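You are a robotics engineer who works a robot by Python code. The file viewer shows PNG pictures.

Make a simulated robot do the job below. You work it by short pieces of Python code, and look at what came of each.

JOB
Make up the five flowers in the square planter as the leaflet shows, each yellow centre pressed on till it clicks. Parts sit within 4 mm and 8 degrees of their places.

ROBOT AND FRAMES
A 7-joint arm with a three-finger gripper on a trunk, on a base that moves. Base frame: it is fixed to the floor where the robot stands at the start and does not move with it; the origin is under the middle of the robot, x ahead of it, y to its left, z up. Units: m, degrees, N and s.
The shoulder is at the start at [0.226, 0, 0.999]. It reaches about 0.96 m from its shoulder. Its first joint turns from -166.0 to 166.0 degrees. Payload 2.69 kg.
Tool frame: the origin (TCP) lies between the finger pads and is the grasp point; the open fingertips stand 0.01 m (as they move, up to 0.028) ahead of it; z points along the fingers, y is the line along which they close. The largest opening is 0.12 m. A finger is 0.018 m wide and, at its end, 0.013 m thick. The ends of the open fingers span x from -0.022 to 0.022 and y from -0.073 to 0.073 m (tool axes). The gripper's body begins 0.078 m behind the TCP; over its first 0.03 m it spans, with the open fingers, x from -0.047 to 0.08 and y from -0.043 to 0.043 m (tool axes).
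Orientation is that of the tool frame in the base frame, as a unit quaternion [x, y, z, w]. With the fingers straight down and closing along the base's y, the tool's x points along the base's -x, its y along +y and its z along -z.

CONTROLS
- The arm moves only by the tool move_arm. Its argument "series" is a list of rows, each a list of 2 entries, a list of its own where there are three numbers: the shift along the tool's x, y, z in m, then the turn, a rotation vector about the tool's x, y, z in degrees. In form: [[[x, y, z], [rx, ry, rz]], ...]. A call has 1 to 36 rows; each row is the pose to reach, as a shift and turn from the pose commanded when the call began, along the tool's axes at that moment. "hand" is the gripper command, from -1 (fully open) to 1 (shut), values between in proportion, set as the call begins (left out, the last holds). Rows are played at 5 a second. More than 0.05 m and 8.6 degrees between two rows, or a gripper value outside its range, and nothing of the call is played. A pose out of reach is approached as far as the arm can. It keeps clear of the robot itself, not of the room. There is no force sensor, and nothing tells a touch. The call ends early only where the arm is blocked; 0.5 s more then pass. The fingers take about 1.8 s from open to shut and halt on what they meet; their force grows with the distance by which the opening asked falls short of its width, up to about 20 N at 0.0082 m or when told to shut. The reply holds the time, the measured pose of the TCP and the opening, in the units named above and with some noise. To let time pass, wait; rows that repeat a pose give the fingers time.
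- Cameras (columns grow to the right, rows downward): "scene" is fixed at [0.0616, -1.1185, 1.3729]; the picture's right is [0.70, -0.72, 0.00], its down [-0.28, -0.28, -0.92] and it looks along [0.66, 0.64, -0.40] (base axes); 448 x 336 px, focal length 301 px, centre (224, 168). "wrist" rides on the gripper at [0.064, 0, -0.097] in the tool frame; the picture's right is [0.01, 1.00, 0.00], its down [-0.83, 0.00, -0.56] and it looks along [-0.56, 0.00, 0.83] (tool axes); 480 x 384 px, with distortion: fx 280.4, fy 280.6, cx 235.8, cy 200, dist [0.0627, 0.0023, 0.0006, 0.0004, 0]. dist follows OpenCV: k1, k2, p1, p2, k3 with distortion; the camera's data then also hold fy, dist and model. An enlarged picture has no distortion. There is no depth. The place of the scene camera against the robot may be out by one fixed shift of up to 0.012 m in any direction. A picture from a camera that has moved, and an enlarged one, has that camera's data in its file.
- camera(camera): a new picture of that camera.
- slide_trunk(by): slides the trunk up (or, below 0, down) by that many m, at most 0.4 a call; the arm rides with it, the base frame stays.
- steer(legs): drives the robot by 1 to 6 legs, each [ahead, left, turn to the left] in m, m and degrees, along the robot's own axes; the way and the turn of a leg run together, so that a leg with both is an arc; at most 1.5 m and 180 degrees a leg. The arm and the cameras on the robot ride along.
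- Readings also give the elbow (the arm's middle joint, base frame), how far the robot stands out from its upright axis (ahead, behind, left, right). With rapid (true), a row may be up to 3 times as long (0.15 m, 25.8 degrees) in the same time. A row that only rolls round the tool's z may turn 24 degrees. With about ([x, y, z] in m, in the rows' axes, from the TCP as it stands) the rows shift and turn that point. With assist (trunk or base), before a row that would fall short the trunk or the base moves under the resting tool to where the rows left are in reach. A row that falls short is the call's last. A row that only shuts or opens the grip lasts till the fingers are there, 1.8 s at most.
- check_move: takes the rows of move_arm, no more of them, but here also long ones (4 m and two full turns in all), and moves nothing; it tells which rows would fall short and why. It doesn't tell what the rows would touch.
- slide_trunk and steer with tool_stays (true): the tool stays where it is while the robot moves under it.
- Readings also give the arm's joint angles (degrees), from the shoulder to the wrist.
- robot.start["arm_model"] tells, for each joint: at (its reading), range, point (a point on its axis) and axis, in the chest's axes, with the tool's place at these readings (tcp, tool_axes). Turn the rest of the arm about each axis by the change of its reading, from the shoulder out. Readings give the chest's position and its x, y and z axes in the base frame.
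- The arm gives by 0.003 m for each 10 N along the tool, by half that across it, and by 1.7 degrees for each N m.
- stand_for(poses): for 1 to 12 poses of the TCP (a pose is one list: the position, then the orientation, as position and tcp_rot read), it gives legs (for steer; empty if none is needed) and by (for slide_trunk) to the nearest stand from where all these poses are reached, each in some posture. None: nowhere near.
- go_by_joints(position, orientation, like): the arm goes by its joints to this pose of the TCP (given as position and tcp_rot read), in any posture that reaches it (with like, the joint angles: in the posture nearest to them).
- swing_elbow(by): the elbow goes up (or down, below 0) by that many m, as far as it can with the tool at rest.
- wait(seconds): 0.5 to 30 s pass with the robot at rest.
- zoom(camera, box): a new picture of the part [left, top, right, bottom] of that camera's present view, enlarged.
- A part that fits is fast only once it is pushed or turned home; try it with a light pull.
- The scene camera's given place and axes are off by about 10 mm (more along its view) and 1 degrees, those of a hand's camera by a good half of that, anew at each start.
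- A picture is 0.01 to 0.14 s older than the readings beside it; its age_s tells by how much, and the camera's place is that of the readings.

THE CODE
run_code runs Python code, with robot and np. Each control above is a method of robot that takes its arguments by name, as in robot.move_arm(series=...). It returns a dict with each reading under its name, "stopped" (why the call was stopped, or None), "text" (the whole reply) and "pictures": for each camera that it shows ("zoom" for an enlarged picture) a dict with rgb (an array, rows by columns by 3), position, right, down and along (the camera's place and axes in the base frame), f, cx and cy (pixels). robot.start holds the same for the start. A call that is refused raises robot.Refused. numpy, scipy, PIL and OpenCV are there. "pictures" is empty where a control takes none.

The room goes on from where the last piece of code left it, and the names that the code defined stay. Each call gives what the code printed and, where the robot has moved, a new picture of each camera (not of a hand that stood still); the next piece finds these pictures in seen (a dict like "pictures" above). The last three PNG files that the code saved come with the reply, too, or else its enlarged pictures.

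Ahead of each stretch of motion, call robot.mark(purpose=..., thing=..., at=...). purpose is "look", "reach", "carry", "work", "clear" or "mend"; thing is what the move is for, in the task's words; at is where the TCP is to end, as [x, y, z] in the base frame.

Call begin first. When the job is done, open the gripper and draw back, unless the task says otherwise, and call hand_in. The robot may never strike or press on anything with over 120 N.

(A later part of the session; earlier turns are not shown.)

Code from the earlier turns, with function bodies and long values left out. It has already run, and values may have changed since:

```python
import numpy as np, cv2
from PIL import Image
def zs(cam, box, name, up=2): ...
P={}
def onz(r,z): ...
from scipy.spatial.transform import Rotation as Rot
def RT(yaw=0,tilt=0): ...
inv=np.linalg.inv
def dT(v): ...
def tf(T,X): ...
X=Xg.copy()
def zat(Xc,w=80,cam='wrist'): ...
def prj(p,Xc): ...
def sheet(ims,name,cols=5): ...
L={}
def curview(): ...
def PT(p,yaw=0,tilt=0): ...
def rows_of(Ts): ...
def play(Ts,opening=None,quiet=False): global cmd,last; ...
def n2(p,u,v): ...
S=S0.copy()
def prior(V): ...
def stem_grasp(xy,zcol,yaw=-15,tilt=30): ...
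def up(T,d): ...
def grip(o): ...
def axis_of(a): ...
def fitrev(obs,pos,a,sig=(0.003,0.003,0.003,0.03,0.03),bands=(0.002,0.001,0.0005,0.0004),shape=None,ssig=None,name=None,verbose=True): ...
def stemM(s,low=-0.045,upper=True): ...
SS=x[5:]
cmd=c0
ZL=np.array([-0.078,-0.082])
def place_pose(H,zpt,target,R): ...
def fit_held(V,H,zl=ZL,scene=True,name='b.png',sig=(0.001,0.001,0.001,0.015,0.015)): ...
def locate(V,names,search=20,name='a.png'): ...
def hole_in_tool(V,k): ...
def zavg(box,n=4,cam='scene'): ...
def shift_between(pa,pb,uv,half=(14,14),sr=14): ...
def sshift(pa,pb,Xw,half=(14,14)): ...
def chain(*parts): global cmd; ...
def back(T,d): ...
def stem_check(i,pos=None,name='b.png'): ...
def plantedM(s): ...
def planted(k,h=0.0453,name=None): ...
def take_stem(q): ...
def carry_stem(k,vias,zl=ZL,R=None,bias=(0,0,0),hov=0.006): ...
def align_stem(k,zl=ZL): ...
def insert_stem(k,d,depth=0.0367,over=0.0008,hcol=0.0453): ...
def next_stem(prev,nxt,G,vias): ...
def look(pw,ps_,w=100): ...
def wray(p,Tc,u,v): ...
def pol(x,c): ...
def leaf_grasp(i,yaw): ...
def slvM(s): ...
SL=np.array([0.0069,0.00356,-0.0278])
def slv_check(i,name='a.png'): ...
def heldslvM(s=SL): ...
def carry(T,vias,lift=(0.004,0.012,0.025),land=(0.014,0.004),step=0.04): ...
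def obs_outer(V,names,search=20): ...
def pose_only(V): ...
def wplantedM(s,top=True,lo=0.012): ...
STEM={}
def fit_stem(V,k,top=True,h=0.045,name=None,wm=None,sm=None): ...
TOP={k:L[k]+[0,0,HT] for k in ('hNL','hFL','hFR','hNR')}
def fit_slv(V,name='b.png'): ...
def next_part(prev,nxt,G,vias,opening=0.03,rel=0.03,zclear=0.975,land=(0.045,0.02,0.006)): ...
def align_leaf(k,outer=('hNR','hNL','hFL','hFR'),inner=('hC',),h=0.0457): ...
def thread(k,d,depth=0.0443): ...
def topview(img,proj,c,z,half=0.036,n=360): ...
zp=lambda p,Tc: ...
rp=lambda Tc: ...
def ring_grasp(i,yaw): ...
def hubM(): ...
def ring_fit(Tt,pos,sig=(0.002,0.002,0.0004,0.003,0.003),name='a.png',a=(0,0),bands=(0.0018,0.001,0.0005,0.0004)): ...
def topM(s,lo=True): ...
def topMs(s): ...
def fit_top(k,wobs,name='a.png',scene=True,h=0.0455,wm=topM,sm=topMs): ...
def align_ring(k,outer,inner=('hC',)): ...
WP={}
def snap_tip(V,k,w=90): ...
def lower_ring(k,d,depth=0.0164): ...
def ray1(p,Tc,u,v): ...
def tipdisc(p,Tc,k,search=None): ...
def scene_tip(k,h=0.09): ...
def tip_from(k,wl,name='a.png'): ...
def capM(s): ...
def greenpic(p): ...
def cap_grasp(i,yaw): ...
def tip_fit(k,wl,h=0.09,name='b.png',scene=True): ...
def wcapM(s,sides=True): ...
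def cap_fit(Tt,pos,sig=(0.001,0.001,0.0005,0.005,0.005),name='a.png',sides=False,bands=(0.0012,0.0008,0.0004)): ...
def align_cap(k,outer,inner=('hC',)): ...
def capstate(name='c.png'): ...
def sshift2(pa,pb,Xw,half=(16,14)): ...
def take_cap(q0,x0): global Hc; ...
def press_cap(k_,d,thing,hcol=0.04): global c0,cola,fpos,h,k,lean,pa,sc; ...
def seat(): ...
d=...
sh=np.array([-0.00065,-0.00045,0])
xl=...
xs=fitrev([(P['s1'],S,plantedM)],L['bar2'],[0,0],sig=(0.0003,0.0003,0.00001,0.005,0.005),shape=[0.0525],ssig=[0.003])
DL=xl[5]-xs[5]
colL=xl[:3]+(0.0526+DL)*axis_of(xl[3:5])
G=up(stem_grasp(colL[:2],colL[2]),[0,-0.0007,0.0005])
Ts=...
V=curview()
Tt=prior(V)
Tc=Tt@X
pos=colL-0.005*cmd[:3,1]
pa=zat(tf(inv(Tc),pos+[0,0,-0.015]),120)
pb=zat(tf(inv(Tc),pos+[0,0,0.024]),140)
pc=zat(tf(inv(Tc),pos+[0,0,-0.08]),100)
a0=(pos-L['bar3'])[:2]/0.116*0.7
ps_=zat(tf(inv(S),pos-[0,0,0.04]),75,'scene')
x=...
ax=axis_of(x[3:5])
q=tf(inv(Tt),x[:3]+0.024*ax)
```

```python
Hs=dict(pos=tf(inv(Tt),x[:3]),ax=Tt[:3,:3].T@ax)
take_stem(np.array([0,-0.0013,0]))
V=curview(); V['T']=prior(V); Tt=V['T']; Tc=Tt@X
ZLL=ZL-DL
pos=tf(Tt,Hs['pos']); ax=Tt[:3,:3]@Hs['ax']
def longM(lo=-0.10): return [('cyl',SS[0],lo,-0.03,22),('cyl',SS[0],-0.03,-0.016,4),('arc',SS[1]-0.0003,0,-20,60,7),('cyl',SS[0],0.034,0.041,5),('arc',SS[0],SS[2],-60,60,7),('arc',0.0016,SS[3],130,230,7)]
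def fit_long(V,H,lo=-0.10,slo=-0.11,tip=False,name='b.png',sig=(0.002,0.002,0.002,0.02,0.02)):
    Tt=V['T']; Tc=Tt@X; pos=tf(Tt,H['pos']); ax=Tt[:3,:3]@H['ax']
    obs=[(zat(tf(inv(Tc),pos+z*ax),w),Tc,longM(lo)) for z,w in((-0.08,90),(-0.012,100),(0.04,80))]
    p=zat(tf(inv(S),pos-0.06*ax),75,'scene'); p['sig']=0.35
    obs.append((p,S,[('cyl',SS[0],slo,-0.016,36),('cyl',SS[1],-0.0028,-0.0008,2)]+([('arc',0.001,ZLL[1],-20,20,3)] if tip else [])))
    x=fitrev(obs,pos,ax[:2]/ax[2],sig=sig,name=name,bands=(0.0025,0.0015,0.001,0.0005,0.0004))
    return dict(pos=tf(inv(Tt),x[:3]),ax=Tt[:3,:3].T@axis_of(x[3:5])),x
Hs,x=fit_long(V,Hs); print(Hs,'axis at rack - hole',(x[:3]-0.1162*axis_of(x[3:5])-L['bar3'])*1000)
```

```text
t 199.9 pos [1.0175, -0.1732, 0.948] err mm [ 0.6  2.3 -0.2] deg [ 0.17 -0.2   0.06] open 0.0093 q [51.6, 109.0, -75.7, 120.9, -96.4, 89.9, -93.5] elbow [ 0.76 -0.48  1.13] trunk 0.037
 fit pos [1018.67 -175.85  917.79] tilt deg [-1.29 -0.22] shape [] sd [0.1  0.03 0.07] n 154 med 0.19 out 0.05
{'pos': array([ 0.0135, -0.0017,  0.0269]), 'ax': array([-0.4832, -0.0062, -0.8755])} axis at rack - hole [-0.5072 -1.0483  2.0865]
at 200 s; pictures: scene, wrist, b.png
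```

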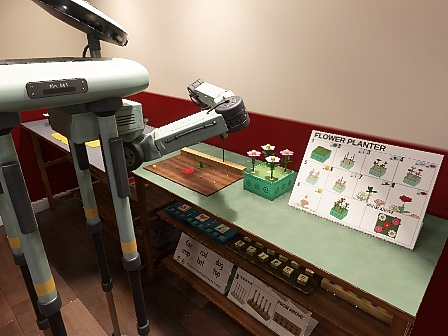

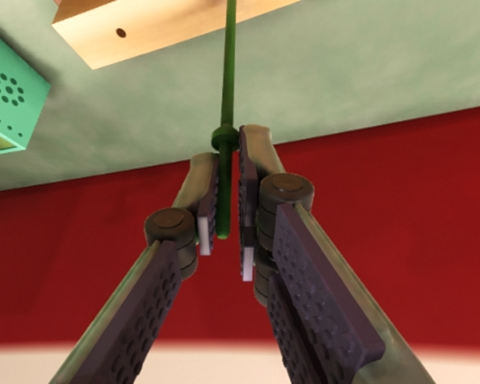

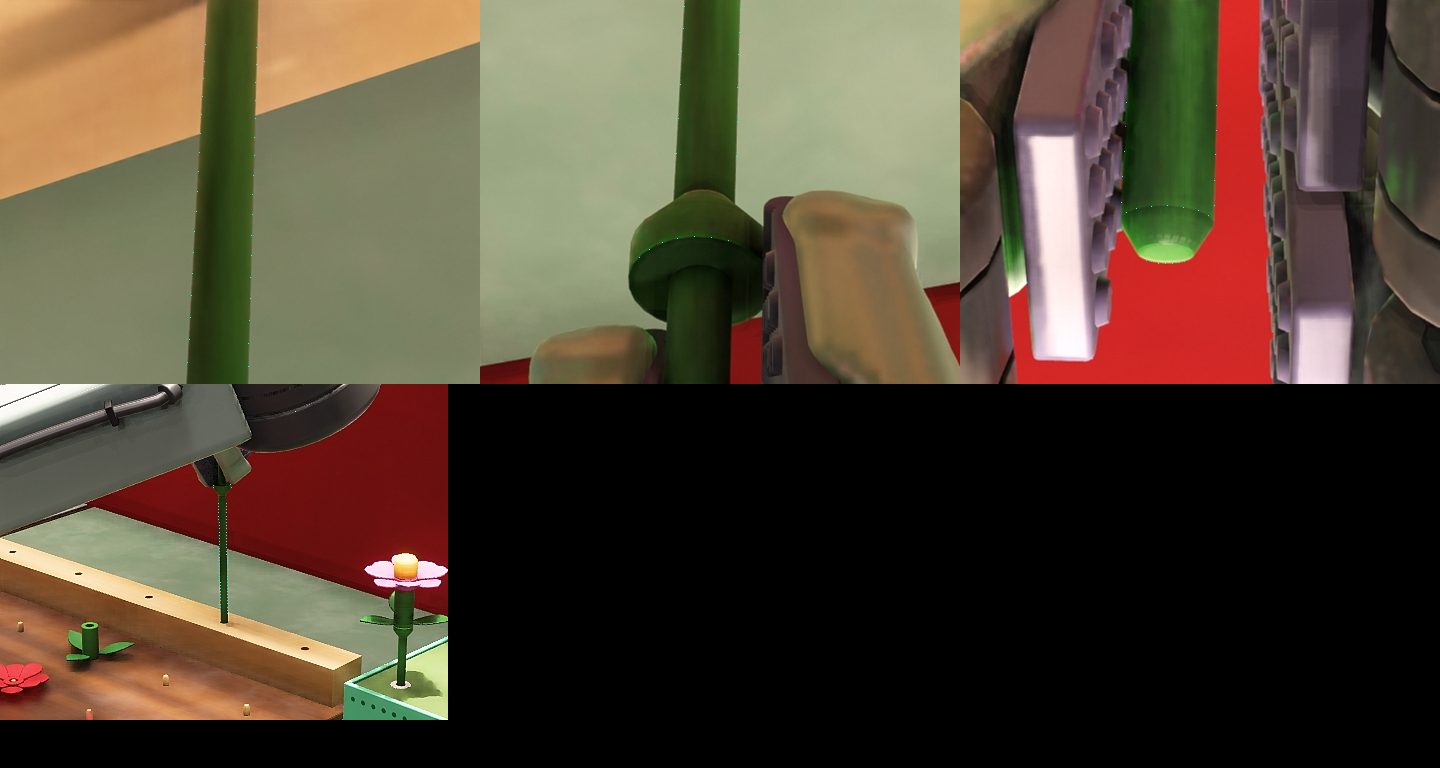

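```python
robot.mark(purpose="mend",thing="long stem",at=(cmd@dT(np.r_[0.0012,0,-0.0036,0,0,0]))[:3,3].tolist())
T=cmd@dT(np.r_[0.0012,-0.0005,-0.0036,0,0,0])
r=play([T],0.016)
r=grip(0.0)
V=curview(); V['T']=prior(V)
Hs['pos']=np.array([0.0123,0,0.0303]); Hs['ax'][1]=0
Hs,x=fit_long(V,Hs); print(Hs,'axis at rack - hole',(x[:3]-0.1162*axis_of(x[3:5])-L['bar3'])*1000)
```

```text
t 200.7 pos [1.0149, -0.175, 0.9509] err mm [0.9 0.2 0.2] deg [ 0.03  0.19 -0.11] open 0.0159 q [51.8, 109.2, -75.3, 121.0, -95.8, 90.4, -93.6] elbow [ 0.76 -0.47  1.13] trunk 0.037
t 201.5 pos [1.015, -0.1747, 0.9508] err mm [1.  0.5 0.1] deg [0.11 0.17 0.03] open 0.0062 q [51.7, 109.2, -75.3, 120.9, -95.8, 90.3, -93.6] elbow [ 0.76 -0.47  1.13] trunk 0.037
 fit pos [1017.21 -175.43  917.92] tilt deg [-2.02 -0.09] shape [] sd [0.11 0.03 0.07] n 153 med 0.22 out 0.04
{'pos': array([ 0.0139, -0.    ,  0.0294]), 'ax': array([-0.4671, -0.0102, -0.8841])} axis at rack - hole [-0.4906 -0.8936  2.2589]
at 202 s; pictures: scene, wrist, b.png
```

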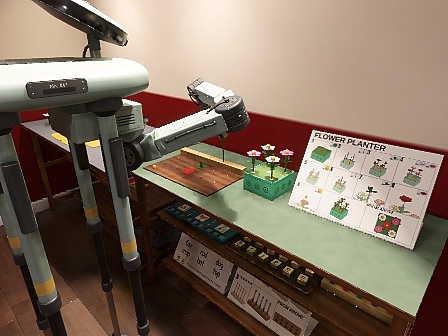

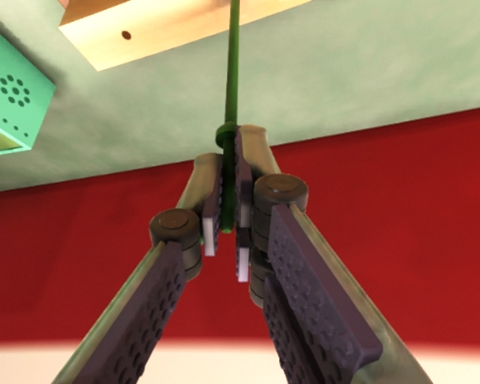

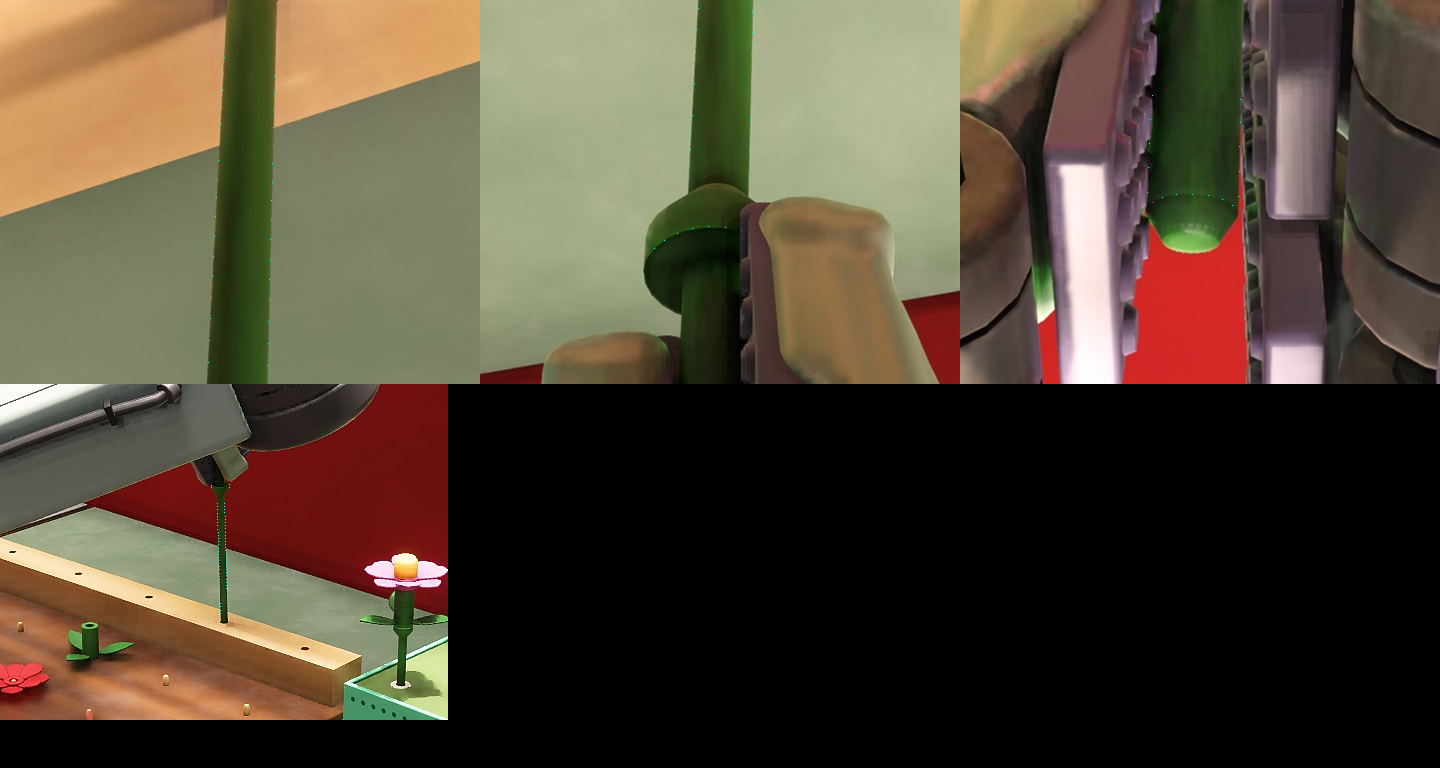

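```python
ax=axis_of(x[3:5])
def upright(R,H):
    a=R@H['ax']; v=np.cross(a,[0,0,1.]); return Rot.from_rotvec(v).as_matrix()@R
Rv=upright(cmd[:3,:3],Hs); print(np.degrees(Rot.from_matrix(Rv@cmd[:3,:3].T).as_rotvec()))
tp=lambda p: place_pose(Hs,ZLL[1],p,Rv)
T=tp(L['hC']+[-0.0003,-0.0007,0.008]); print(T[:3,3])
robot.mark(purpose="carry",thing="long stem",at=(T[:3,3]-[0,0,0.0447]).tolist())
Ts=chain([up(cmd,z*ax) for z in (0.004,0.012,0.024,0.038)],([tp([1.016,-0.185,0.83]),tp([1.002,-0.28,0.866]),tp([1.0015,-0.35,0.868])],dict(step=0.035,ease=False)),([tp([1.0015,-0.42,0.866]),tp([1.004,-0.452,0.861])],dict(step=0.026,ease=False,blend=0.01)),[up(T,0.004),T])
r=play(Ts)
V=curview(); obs_outer(V,['hFL','hFR']); pose_only(V)
H2,x=fit_long(V,Hs,lo=-0.11,slo=ZLL[0]+0.002,tip=True)
tip=x[:3]+ZLL[1]*axis_of(x[3:5]); d=L['hC']-tip; print('hole - tip mm',d*1000,'in tool',H2['pos']*1000)
p=zat(tf(inv(S),L['hC']),75,'scene'); im=cv2.resize(p['rgb'][108:228,144:304],None,fx=6,fy=6,interpolation=cv2.INTER_CUBIC)
for Xw,c in ((L['hC'],(255,0,0)),(tip,(255,255,0))):
    u=(prj(p,tf(inv(S),Xw))[0]-[144,108]+0.5)*6-0.5; cv2.circle(im,(int(u[0]),int(u[1])),3,c,-1)
Image.fromarray(im).save('c.png')
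```

```text
[-0.0099  2.2287 -0.    ]
[ 1.0037 -0.4581  1.0257]
t 205.1 pos [1.0052, -0.4577, 1.0242] err mm [ 1.6  0.4 -1.5] deg [-0.01 -0.24  0.05] open 0.0062 q [81.6, 99.6, -61.2, 108.0, -91.3, 94.0, -137.3] elbow [ 0.61 -0.58  1.08] trunk 0.037
hFL outer d [3.6 2.9] s 0.997 rms 0.42 
hFR outer d [2.2 2.9] s 1.003 rms 0.29 
view-cmd [ 0.99  0.28 -1.88]
 fit pos [1005.97 -458.61  991.44] tilt deg [-0.06  0.84] shape [] sd [0.11 0.04 0.08] n 154 med 0.44 out 0.15
hole - tip mm [-0.8701  2.6529 -6.1757] in tool [13.9187 -0.1483 29.3023]
at 205 s; pictures: scene, wrist, b.png, c.png
```

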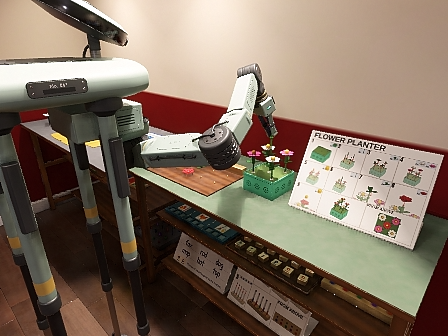

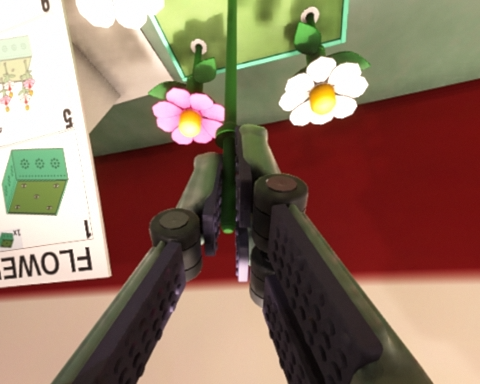

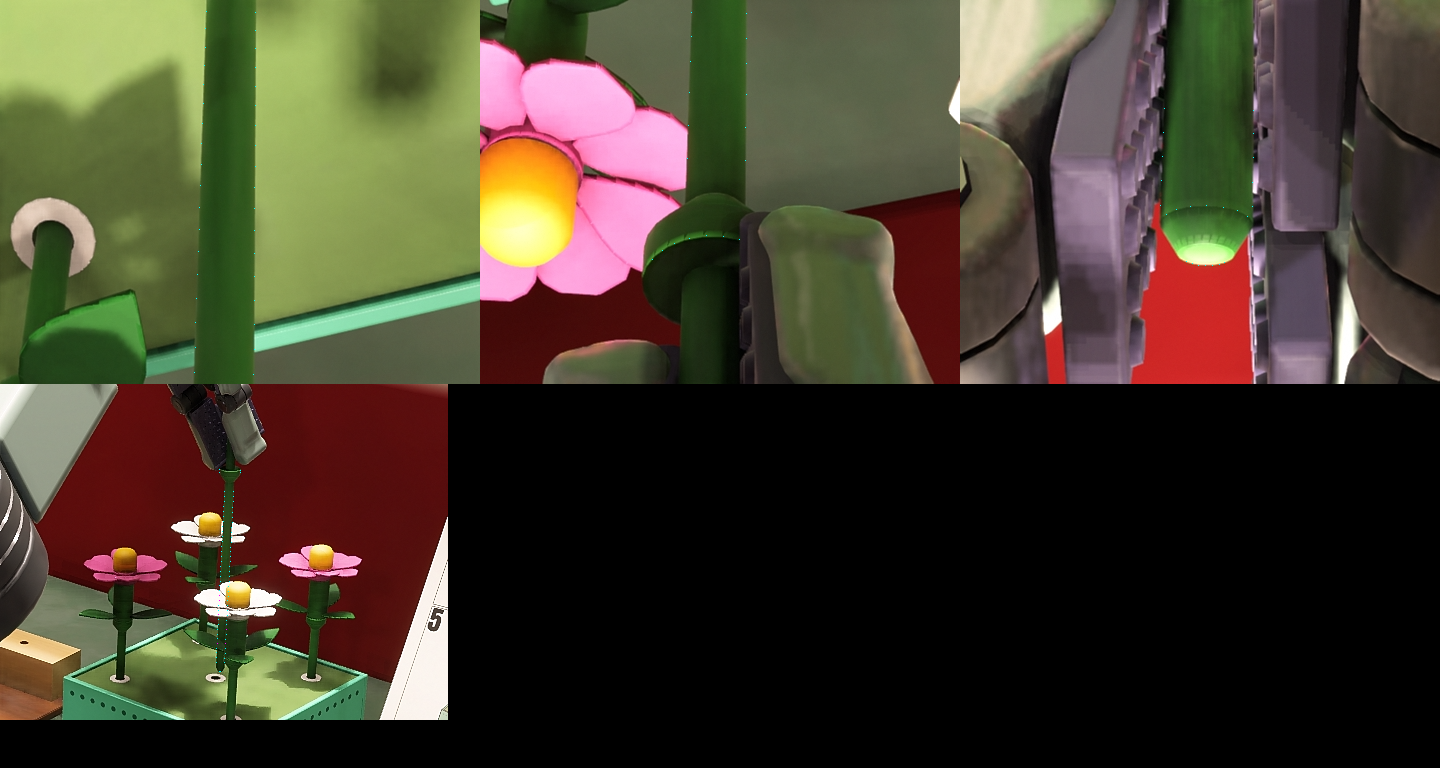

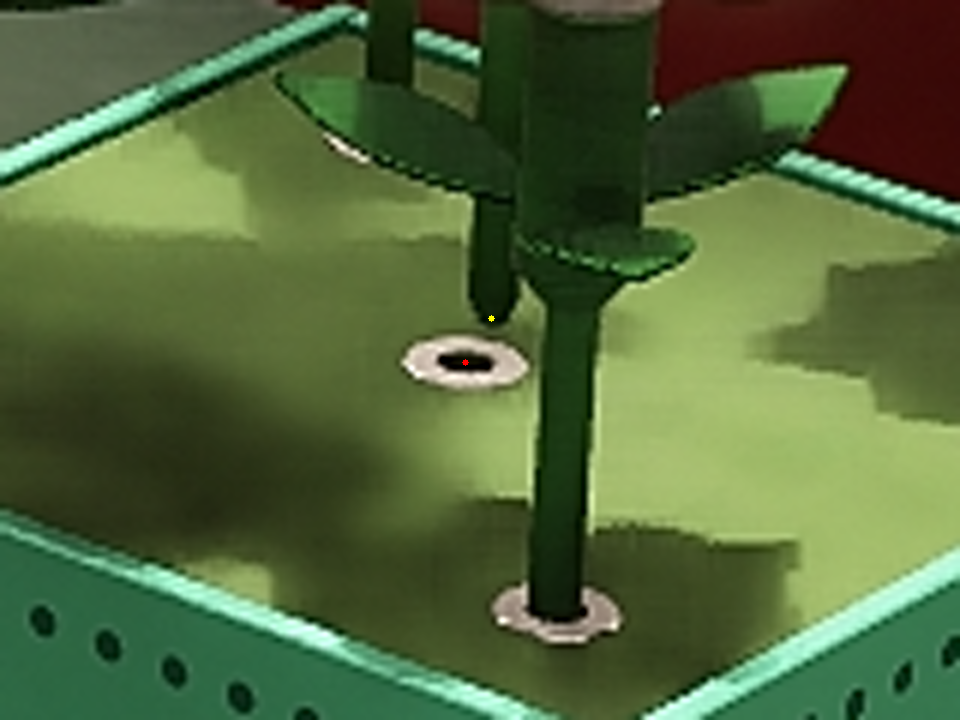

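```python
c0=up(cmd,[d[0],d[1],0]); h=0.0054; tot=h+0.0367+0.001
Ts=[up(c0,0.0),up(c0,-0.002),up(c0,-h-0.001),up(c0,-h-0.005)]+[up(c0,[0,-0.0004*f,-z]) for f,z in ((0.3,h+0.012),(0.6,h+0.022),(0.9,h+0.031),(1,tot-0.002),(1,tot))]
r=play(Ts)
V=curview(); obs_outer(V,['hFL','hFR']); pose_only(V)
H3,x=fit_long(V,H2,lo=-0.10,slo=-0.10,name=None)
print('collar above hole',(x[:3]-L['hC'])*1000,'in tool',H3['pos']*1000)
look(L['hC'],L['hC']+[0,0,0.06],80)
```

```text
t 207.1 pos [1.002, -0.4546, 0.9834] err mm [-0.8  1.2  0.8] deg [ 0.06 -0.36  0.19] open 0.0062 q [83.0, 96.4, -64.8, 112.2, -94.6, 91.3, -135.6] elbow [ 0.6  -0.58  1.06] trunk 0.037
hFL outer d [ 1.6 -8.1] s 1.004 rms 0.43 
hFR outer d [-0.4 -4.9] s 1.007 rms 0.31 
view-cmd [0.55 0.27 0.32]
 fit pos [1004.77 -456.39  950.52] tilt deg [-0.06  0.88] shape [] sd [0.1  0.03 0.08] n 143 med 0.29 out 0.15
collar above hole [ -0.4706   1.7082 110.7638] in tool [13.8643 -0.17   29.3571]
at 207 s; pictures: scene, wrist, c.png
```

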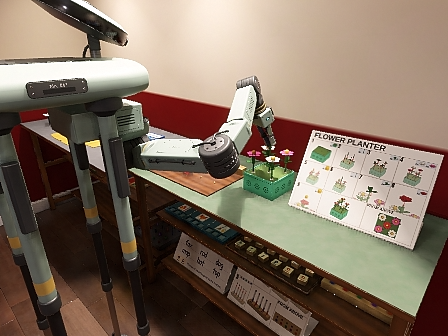

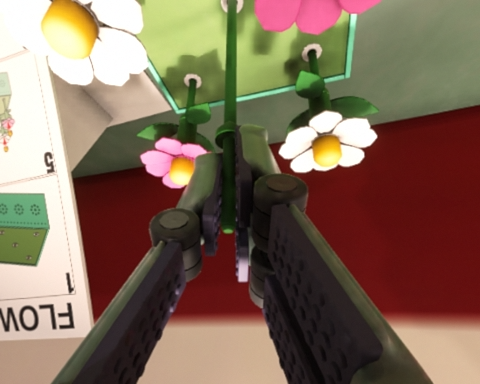

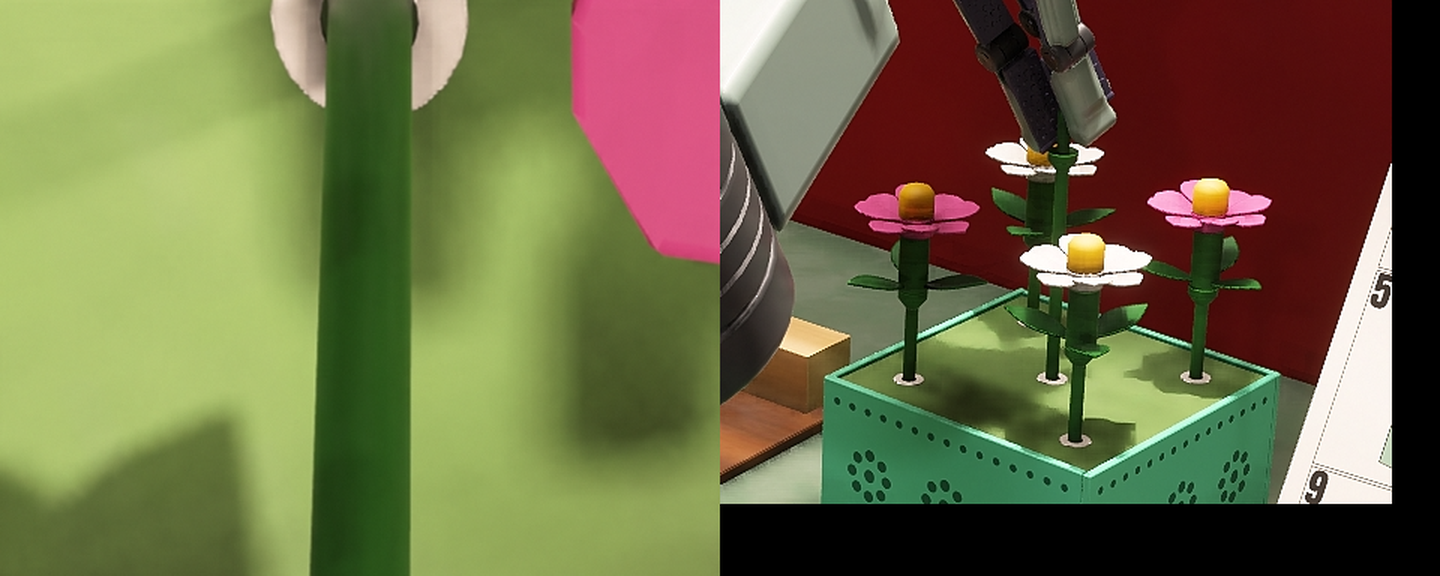

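```python
print(robot.check_move(series=rows_of([back(cmd,0.05),PT((0.95,-0.2,0.95),-19,0),PT((0.99,-0.43,1.06),-50,0),PT((1.005,-0.458,1.044),-50,0)]))['text'])
G=up(leaf_grasp(2,-19),[-0.0002,-0.0007,0.0002])
robot.mark(purpose="clear",thing="long stem",at=back(cmd,0.05)[:3,3].tolist())
play([up(cmd,0.0012)],0.03)
robot.mark(purpose="reach",thing="last leaves",at=G[:3,3].tolist())
Ts=chain(([back(cmd,0.05),PT((0.95,-0.34,1.015),-16,20),PT((0.942,-0.135,0.91),-19,2),up(G,0.045)],dict(step=0.04)),[up(G,0.02),up(G,0.006),G])
r=play(Ts)
q=slv_check(2)
ps_=zat(tf(inv(S),L['hC']+[0,0,0.1]),75,'scene'); ps_['sig']=0.35
def longPs(s):
    h=s[0]; return [('cyl',SS[0],0.006,0.03,8),('cyl',SS[0],0.09,h-0.014,5),('arc',SS[1]-0.0003,h,-60,60,9),('cyl',SS[1],h-0.0028,h-0.0008,3),('cyl',SS[0],h+0.008,h+SS[2]-0.001,14),('arc',0.0016,h+SS[3],150,210,5)]
xs=fitrev([(ps_,S,longPs)],L['hC'],[0,0],sig=(0.0004,0.0004,0.00001,0.02,0.02),shape=[0.11],ssig=[0.003],bands=(0.004,0.003,0.002,0.001,0.0005),name='b.png')
Image.open('b.png').resize((896,672),Image.LANCZOS).save('b.png')
```

```text
every row is in reach
t 207.9 pos [1.0018, -0.4545, 0.9832] err mm [-1.   1.3 -0.6] deg [ 0.06 -0.36  0.19] open 0.0301 q [83.0, 96.4, -64.7, 112.3, -94.6, 91.2, -135.6] elbow [ 0.6  -0.58  1.06] trunk 0.037
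t 211.5 pos [0.9464, -0.096, 0.808] err mm [ 0.1  0.6 -1.3] deg [ 0.02  0.11 -0.  ] open 0.0301 q [40.0, 98.8, -88.6, 115.1, -81.3, 87.5, -86.1] elbow [ 0.82 -0.43  1.06] trunk 0.037
 fit pos [946.04 -95.87 795.6 ] tilt deg [-0.1   0.08] shape [] sd [0.16 0.07 0.3 ] n 59 med 0.50 out 0.08
sleeve top in tool [ 0.5647 -0.0614 12.6317]
 fit pos [1005.17 -458.11  839.76] tilt deg [-0.1   0.67] shape [111.84] sd [0.34 0.25 0.01] n 71 med 0.55 out 0.03
at 212 s; pictures: scene, wrist, a.png, b.png
```

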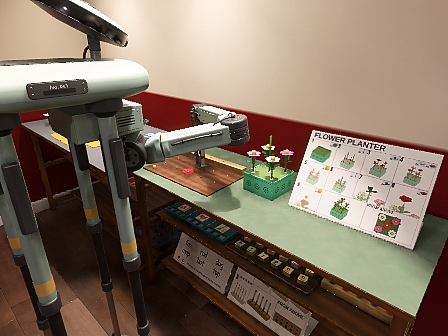

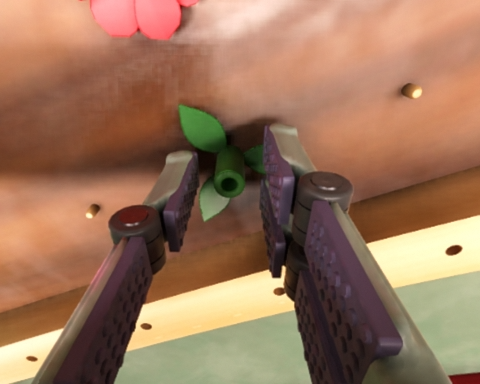

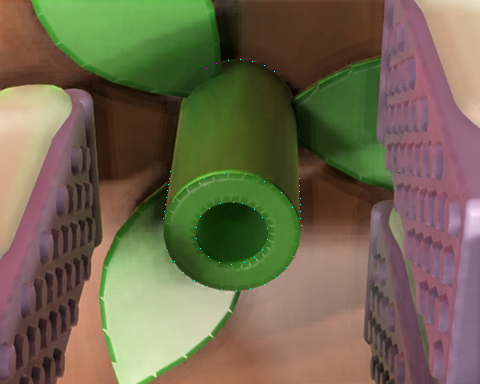

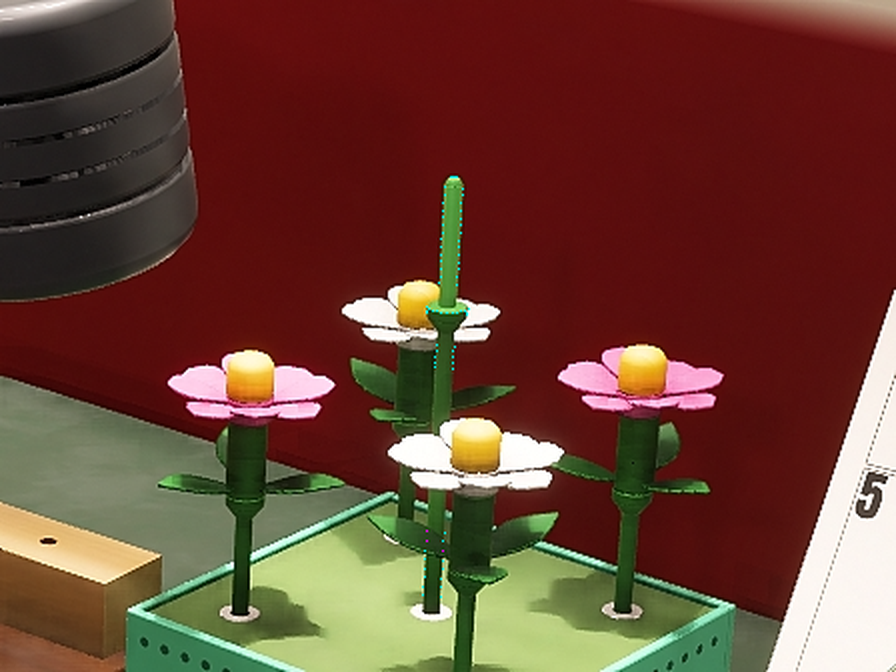

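```python
r=grip(0.003)
Hl=dict(pos=np.array([0.0002,0.0007,q[2]-0.0002]),ax=np.array([0,0,-1.]))
TOP['hC']=L['hC']+[-0.0005,0.0017,0.1554]
T=place_pose(Hl,SL[2],TOP['hC']+[-0.0005,-0.0005,0.011],RT(-50.4,0)); print(T[:3,3])
robot.mark(purpose="carry",thing="last leaves",at=(T[:3,3]-[0,0,0.055]).tolist())
r=carry(T,[PT((0.95,-0.135,0.91),-23,0),PT((0.98,-0.32,1.045),-41,0),up(T,[-0.005,0.025,0.012])],land=(0.007,0.002))
V=curview(); obs_outer(V,['hNR','hFL','hNL','hFR','hC']); pose_only(V)
P['z2']=zs("wrist",[170,50,300,200],'c.png')
```

```text
t 212.3 pos [0.947, -0.0951, 0.8096] err mm [0.7 1.5 0.3] deg [ 0.11 -0.02 -0.11] open 0.0126 q [40.0, 98.9, -88.5, 115.1, -81.2, 87.6, -86.1] elbow [ 0.82 -0.43  1.06] trunk 0.037
[ 1.0038 -0.4575  1.0464]
18
t 216.2 pos [1.0043, -0.4566, 1.0473] err mm [0.5 0.9 0.9] deg [0.05 0.1  0.09] open 0.0126 q [67.5, 110.0, -69.7, 78.8, -72.6, 112.8, -111.4] elbow [ 0.68 -0.53  1.14] trunk 0.037
hNR outer d [0.3 2.6] s 0.942 rms 0.61 REJ
hFL outer d [-1.2 -2. ] s 0.913 rms 1.25 REJ
hFR outer d [-9.9  6.6] s 0.863 rms 1.55 REJ
hC outer d [-2.7  1.8] s 0.999 rms 0.25 
view-cmd [ 0.88  0.77 -0.12]
at 216 s; pictures: scene, wrist, c.png
```

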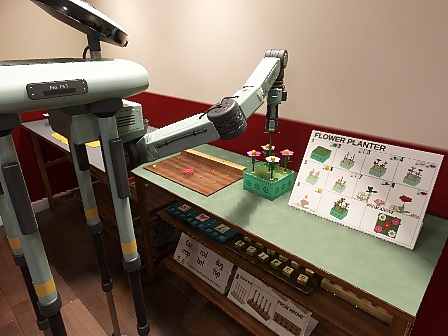

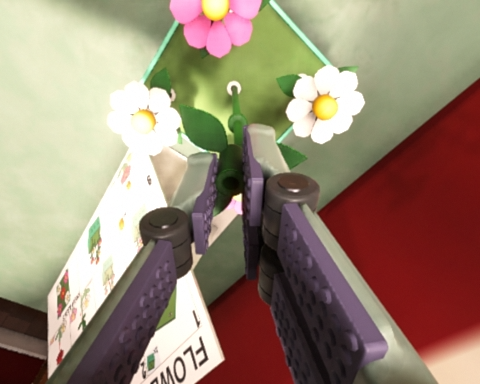

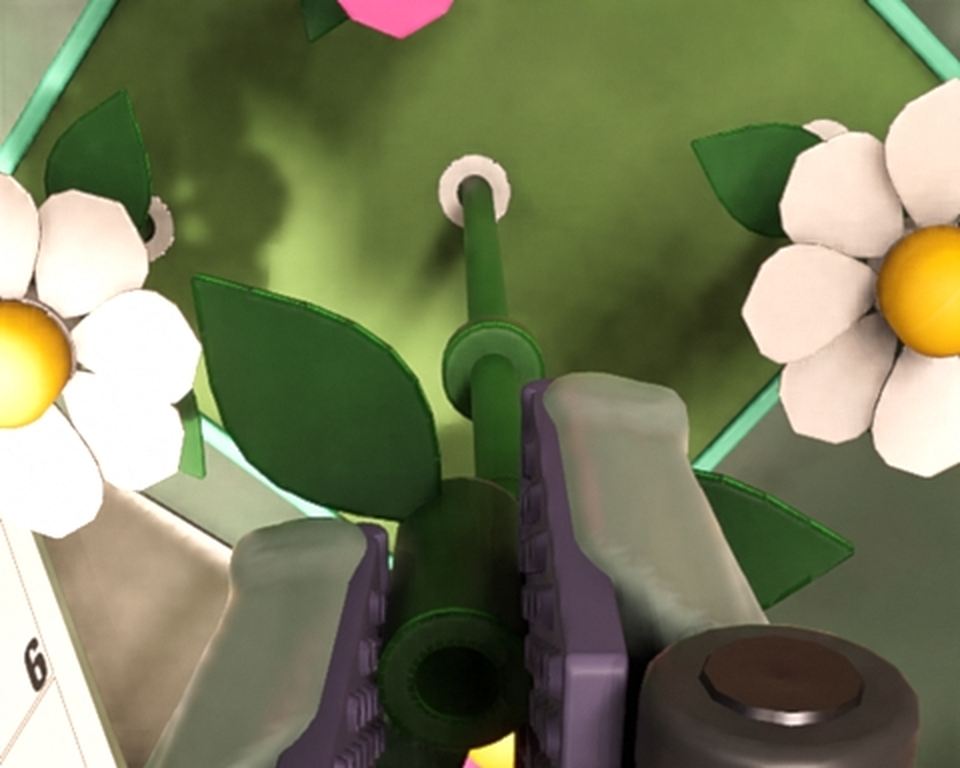

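```python
Tc=V['T']@X
def longPw(s):
    h=s[0]; return [('cyl',SS[0],0.03,h-0.035,12),('arc',SS[1]-0.0001,h-0.0005,-70,130,18),('arc',SS[0],h,-70,70,7),('cyl',SS[0],h+0.02,h+SS[2]-0.006,10,(1,))]
pw=zat(tf(inv(Tc),L['hC']+[0,0,0.11]),90); ps_=zat(tf(inv(S),L['hC']+[0,0,0.1]),75,'scene'); ps_['sig']=0.35
o,dd=wray(P['z2'],Tc,493,372); c=onz((o,dd),L['hC'][2]+0.1105); print((c-L['hC'])*1000)
x=fitrev([(pw,Tc,longPw),(ps_,S,longPs)],L['hC'],(c-L['hC'])[:2]/0.128,sig=(0.0004,0.0004,0.00001,0.02,0.02),shape=[0.1105],ssig=[0.002],name='a.png')
STEM['hC']=x; TOP['hC']=x[:3]+(x[5]+SS[3])*axis_of(x[3:5]); print('tip - hole',(TOP['hC']-L['hC'])*1000)
foot=fit_slv(V,name=None); d=TOP['hC']-foot; print('tip - foot',d*1000)
Image.open('a.png').resize((1920,768),Image.LANCZOS).save('a.png')
```

```text
[  2.2187   3.3609 110.5   ]
 fit pos [1005.69 -457.83  839.76] tilt deg [1.02 1.46] shape [110.34] sd [0.09 0.08 0.01] n 127 med 0.44 out 0.16
tip - hole [  3.1971   4.2168 154.6749]
 fit pos [1004.71 -455.78 1032.97] tilt deg [-0.27 -0.05] shape [] sd [0.18 0.21 0.49] n 32 med 0.41 out 0.12
in tool [ 0.7115  0.6045 13.2972]
tip - foot [  3.6033   1.8677 -10.7415]
at 216 s; pictures: a.png
```

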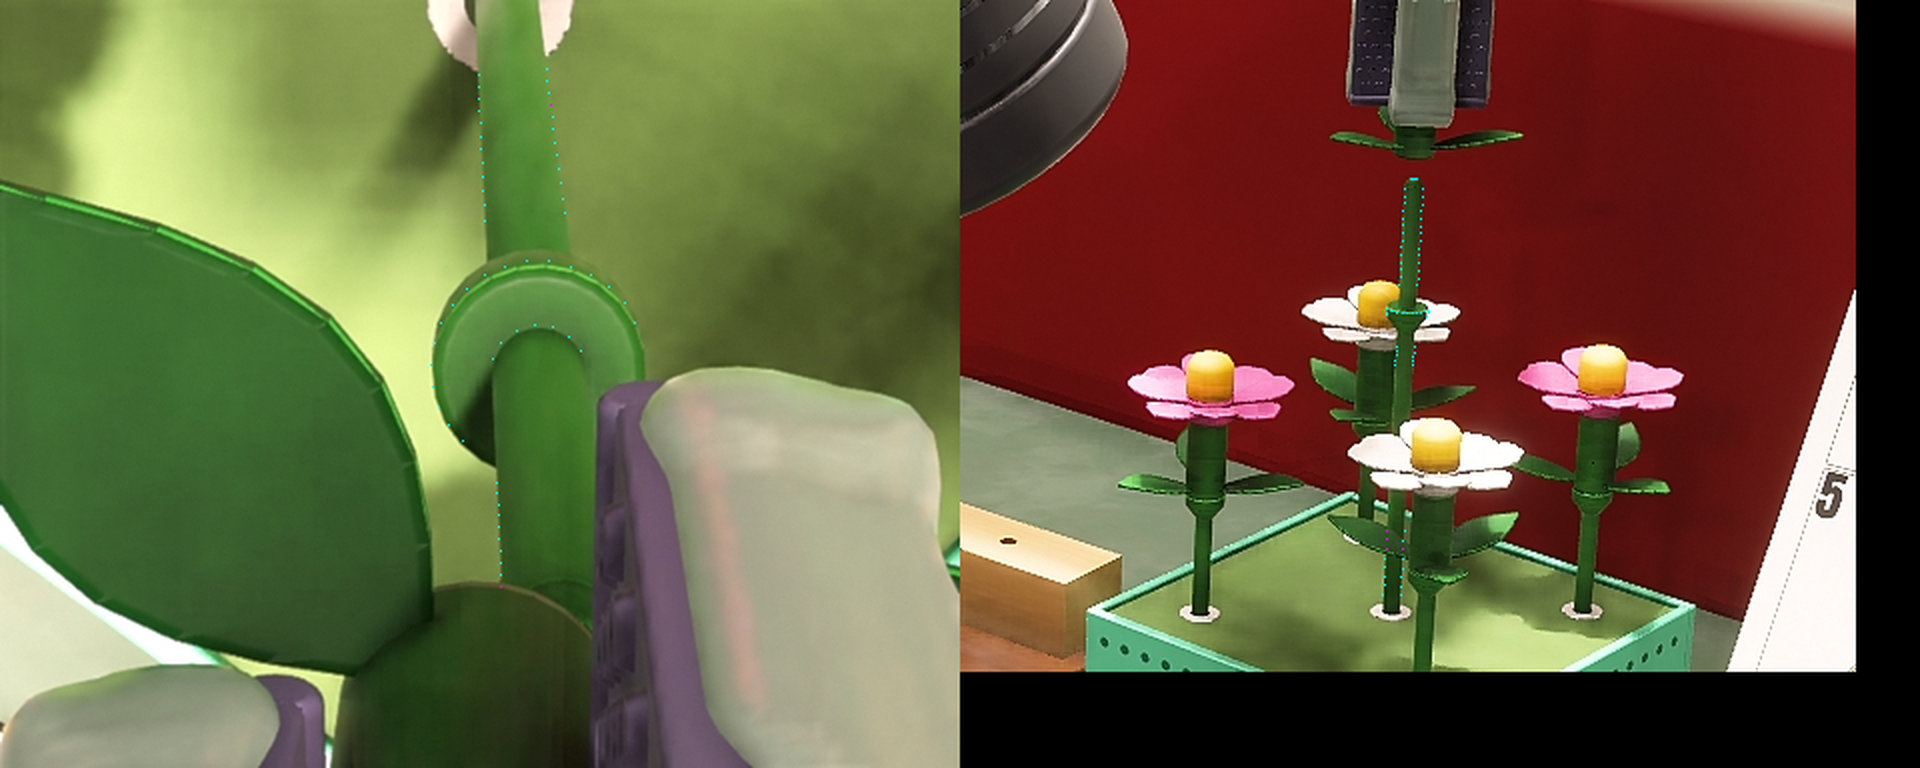

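```python
k='hC'; c0=up(cmd,[d[0],d[1],0]); h=-d[2]; lean=np.r_[(TOP[k]-L[k])[:2],0]; depth=0.0441
r=play([up(c0,-0.001),up(c0,-h*0.5),up(c0,-h),up(c0,-h-0.004)]+[up(c0,-f*lean-[0,0,h+z]) for f,z in ((0.2,0.010),(0.5,0.019),(0.8,0.030),(1.0,depth-0.004),(1.0,depth))])
V=curview(); obs_outer(V,['hNR','hFL','hC']); pose_only(V)
foot=fit_slv(V,name=None); print('foot - hole',(foot-L['hC'])*1000)
look(TOP[k]-[0,0,0.025],TOP[k]-[0,0,0.04],120)
```

```text
t 218.3 pos [1.0059, -0.4605, 0.9927] err mm [ 1.7 -0.6  1.2] deg [0.15 0.06 0.09] open 0.0126 q [70.7, 108.6, -75.6, 84.9, -71.8, 105.3, -110.8] elbow [ 0.67 -0.54  1.12] trunk 0.037
hNR outer d [ 2.3 -0.8] s 0.994 rms 0.39 
hFL outer d [0.6 0.4] s 1.012 rms 0.20 
hC outer d [ 1.7 -0.6] s 1.001 rms 0.27 
view-cmd [1.   0.39 0.59]
 fit pos [1005.02 -458.25  979.52] tilt deg [-0.77  0.05] shape [] sd [0.13 0.18 0.4 ] n 30 med 0.22 out 0.17
in tool [ 1.0436  0.5786 12.6161]
foot - hole [  0.1495  -0.17   111.9712]
at 218 s; pictures: scene, wrist, c.png
```

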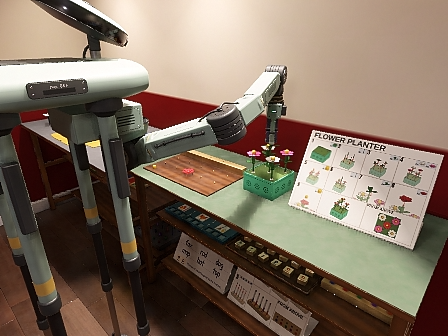

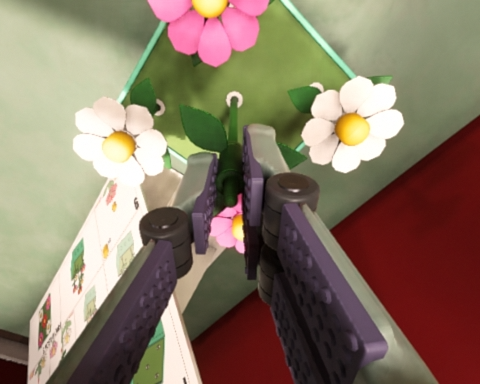

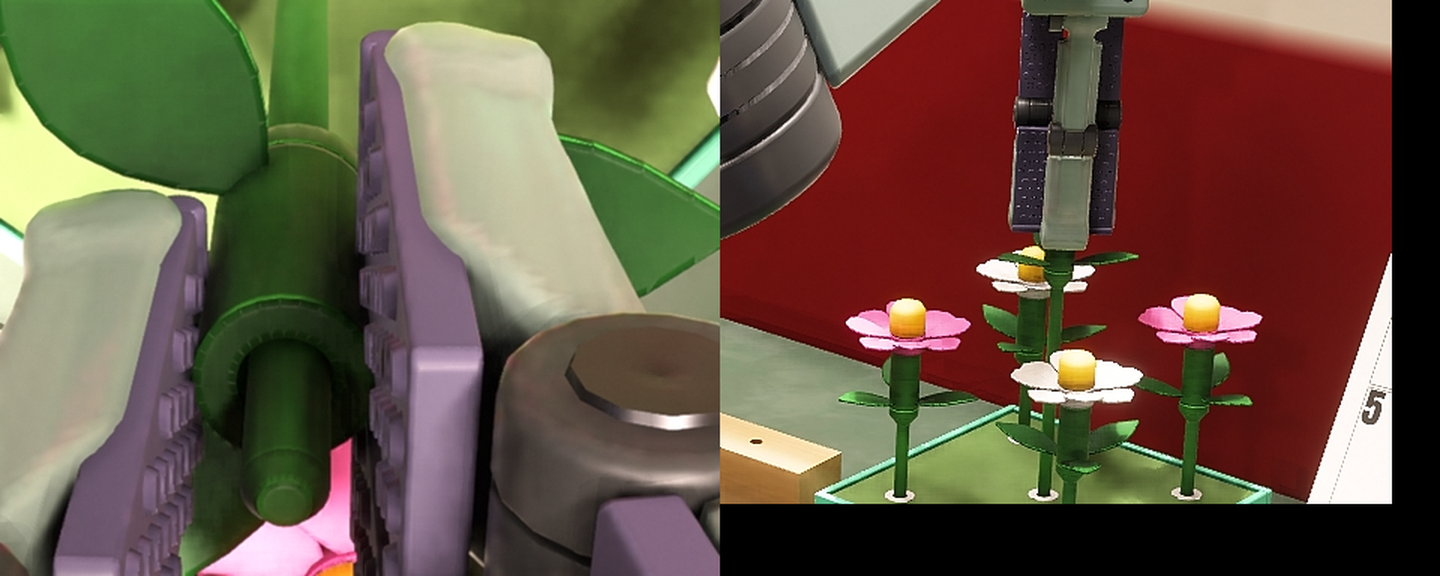

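```python
G=up(ring_grasp(2,-19.5),[-0.0001,-0.0007,0.0005])
r=next_part("last leaves","red petals",G,[PT((0.945,-0.33,1.02),-40,0),PT((0.868,-0.135,0.89),-22,0)],opening=0.064,rel=0.03,zclear=1.035,land=(0.04,0.018,0.005))
V=curview(); q,x=ring_fit(prior(V),L['ring2'])
Tc=prior(V)@X; p=zat(tf(inv(Tc),x[:3]),170)
sheet([topview(p['rgb'],zp(p,Tc),x[:3],x[2]+dz,n=500) for dz in (0.0025,0.0055)],'b.png')
xs,ps_=scene_tip('hC',0.1547); print('scene',(xs-L['hC'])*1000)
Image.fromarray(ps_['rgb']).resize((896,672),Image.LANCZOS).save('c.png')
```

```text
t 219.1 pos [1.006, -0.4603, 0.9923] err mm [ 1.8 -0.4  0.4] deg [0.15 0.06 0.09] open 0.0305 q [70.7, 108.6, -75.6, 84.9, -71.8, 105.3, -110.8] elbow [ 0.67 -0.54  1.12] trunk 0.037
17
t 223.0 pos [0.8619, -0.0987, 0.7972] err mm [ 0.3  2.8 -0.6] deg [ 0.09 -0.13  0.05] open 0.0644 q [44.7, 103.9, -90.2, 131.1, -79.7, 80.6, -75.0] elbow [ 0.8  -0.46  1.09] trunk 0.037
 fit pos [ 861.43 -100.32  775.65] tilt deg [-0.05 -0.01] shape [] sd [0.13 0.06 0.25] n 48 med 0.53 out 0.21
hub top in tool [ 0.0828 -0.5087 21.7716]
scene [ -0.2882   0.7047 154.7112]
at 223 s; pictures: scene, wrist, a.png, b.png, c.png
```

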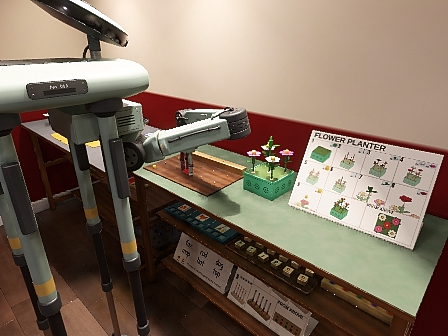

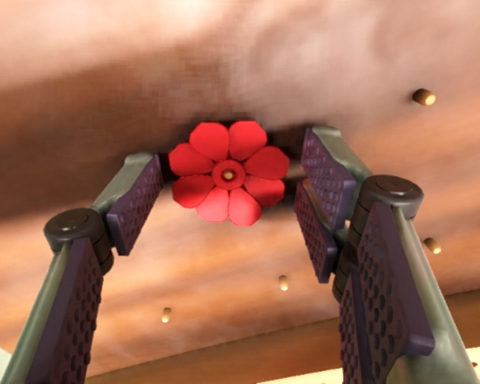

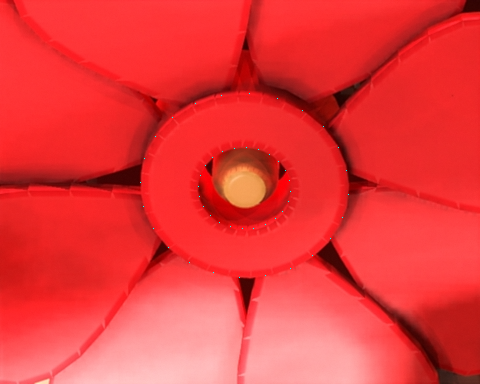

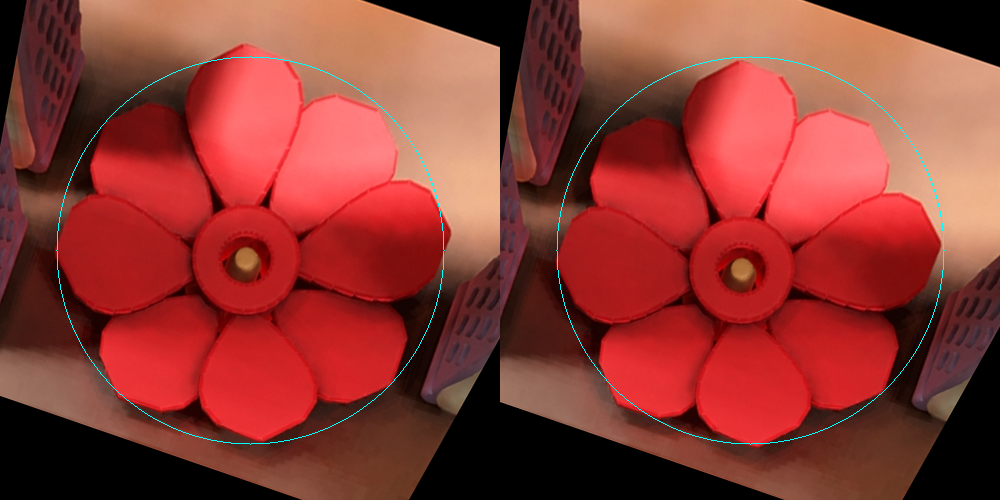

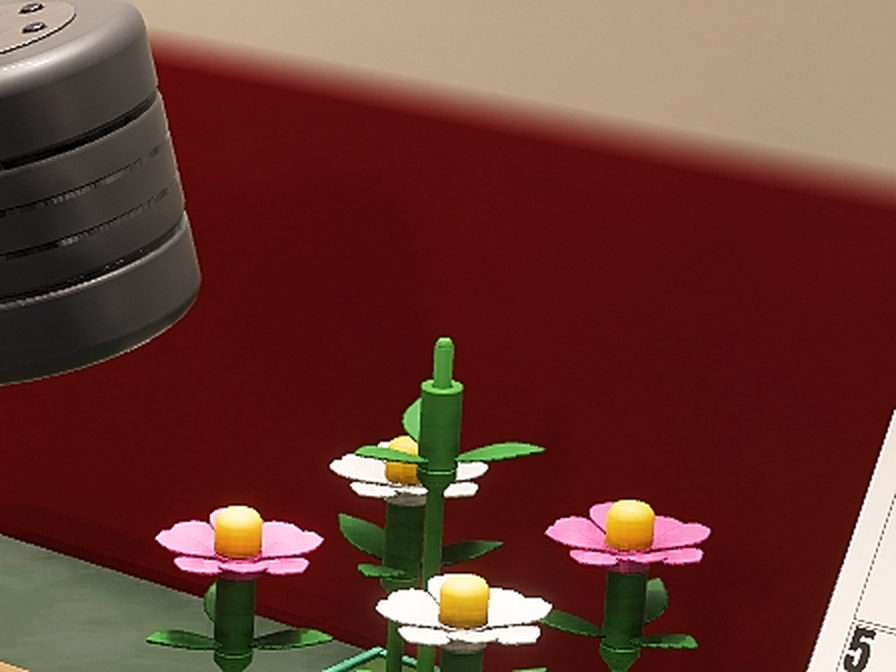

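```python
r=grip(0.046)
V=curview(); q,x=ring_fit(prior(V),x[:3],sig=(0.002,0.002,0.0004,0.02,0.02),name=None)
Hr=dict(pos=q.copy(),ax=np.array([0,0,-1.]))
robot.mark(purpose="carry",thing="red petals",at=[1.005,-0.458,1.008])
Ts=chain([up(cmd,z) for z in (0.004,0.012,0.025)],([PT((0.872,-0.13,0.9),-24,0),PT((0.94,-0.3,1.03),-54,0),PT((0.978,-0.395,1.04),-66.9,0)],dict(step=0.04)))
r=play(Ts)
V=curview(); obs_outer(V,['hNR','hFL','hNL','hFR','hC']); pose_only(V)
Tc=V['T']@X; WP['hC']=(zat(tf(inv(Tc),L['hC']+[0,0,0.148]),80),Tc)
ims=tip_fit('hC',[WP['hC']],h=0.1547)
```

```text
t 224.0 pos [0.8615, -0.0991, 0.7973] err mm [-0.1  2.4 -0.5] deg [ 0.09 -0.13  0.05] open 0.0514 q [44.8, 104.0, -90.2, 131.2, -79.7, 80.6, -75.0] elbow [ 0.8  -0.46  1.09] trunk 0.037
 fit pos [ 861.66 -100.26  775.61] tilt deg [-0.52 -0.63] shape [] sd [0.15 0.06 0.29] n 48 med 0.42 out 0.12
hub top in tool [-0.2788 -0.0448 21.8804]
t 227.4 pos [0.9789, -0.3941, 1.0404] err mm [0.9 0.9 0.4] deg [ 0.25 -0.03  0.31] open 0.0514 q [71.1, 114.7, -71.8, 91.1, -63.7, 105.9, -85.7] elbow [ 0.66 -0.53  1.16] trunk 0.037
hNR outer d [-0.9  0.4] s 0.934 rms 1.40 REJ
hFL outer d [1.1 1.4] s 1.011 rms 0.28 
hNL outer d [-0.3  2.7] s 1.012 rms 0.85 REJ
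hFR outer d [-21.4   1.6] s 0.923 rms 1.31 REJ
hC outer d [ 13.3 -15.6] s 0.902 rms 1.71 REJ
view-cmd [ 0.58  0.34 -0.41]
hC tip - hole [ -1.32  -0.24 155.37]
at 227 s; pictures: scene, wrist, b.png
```

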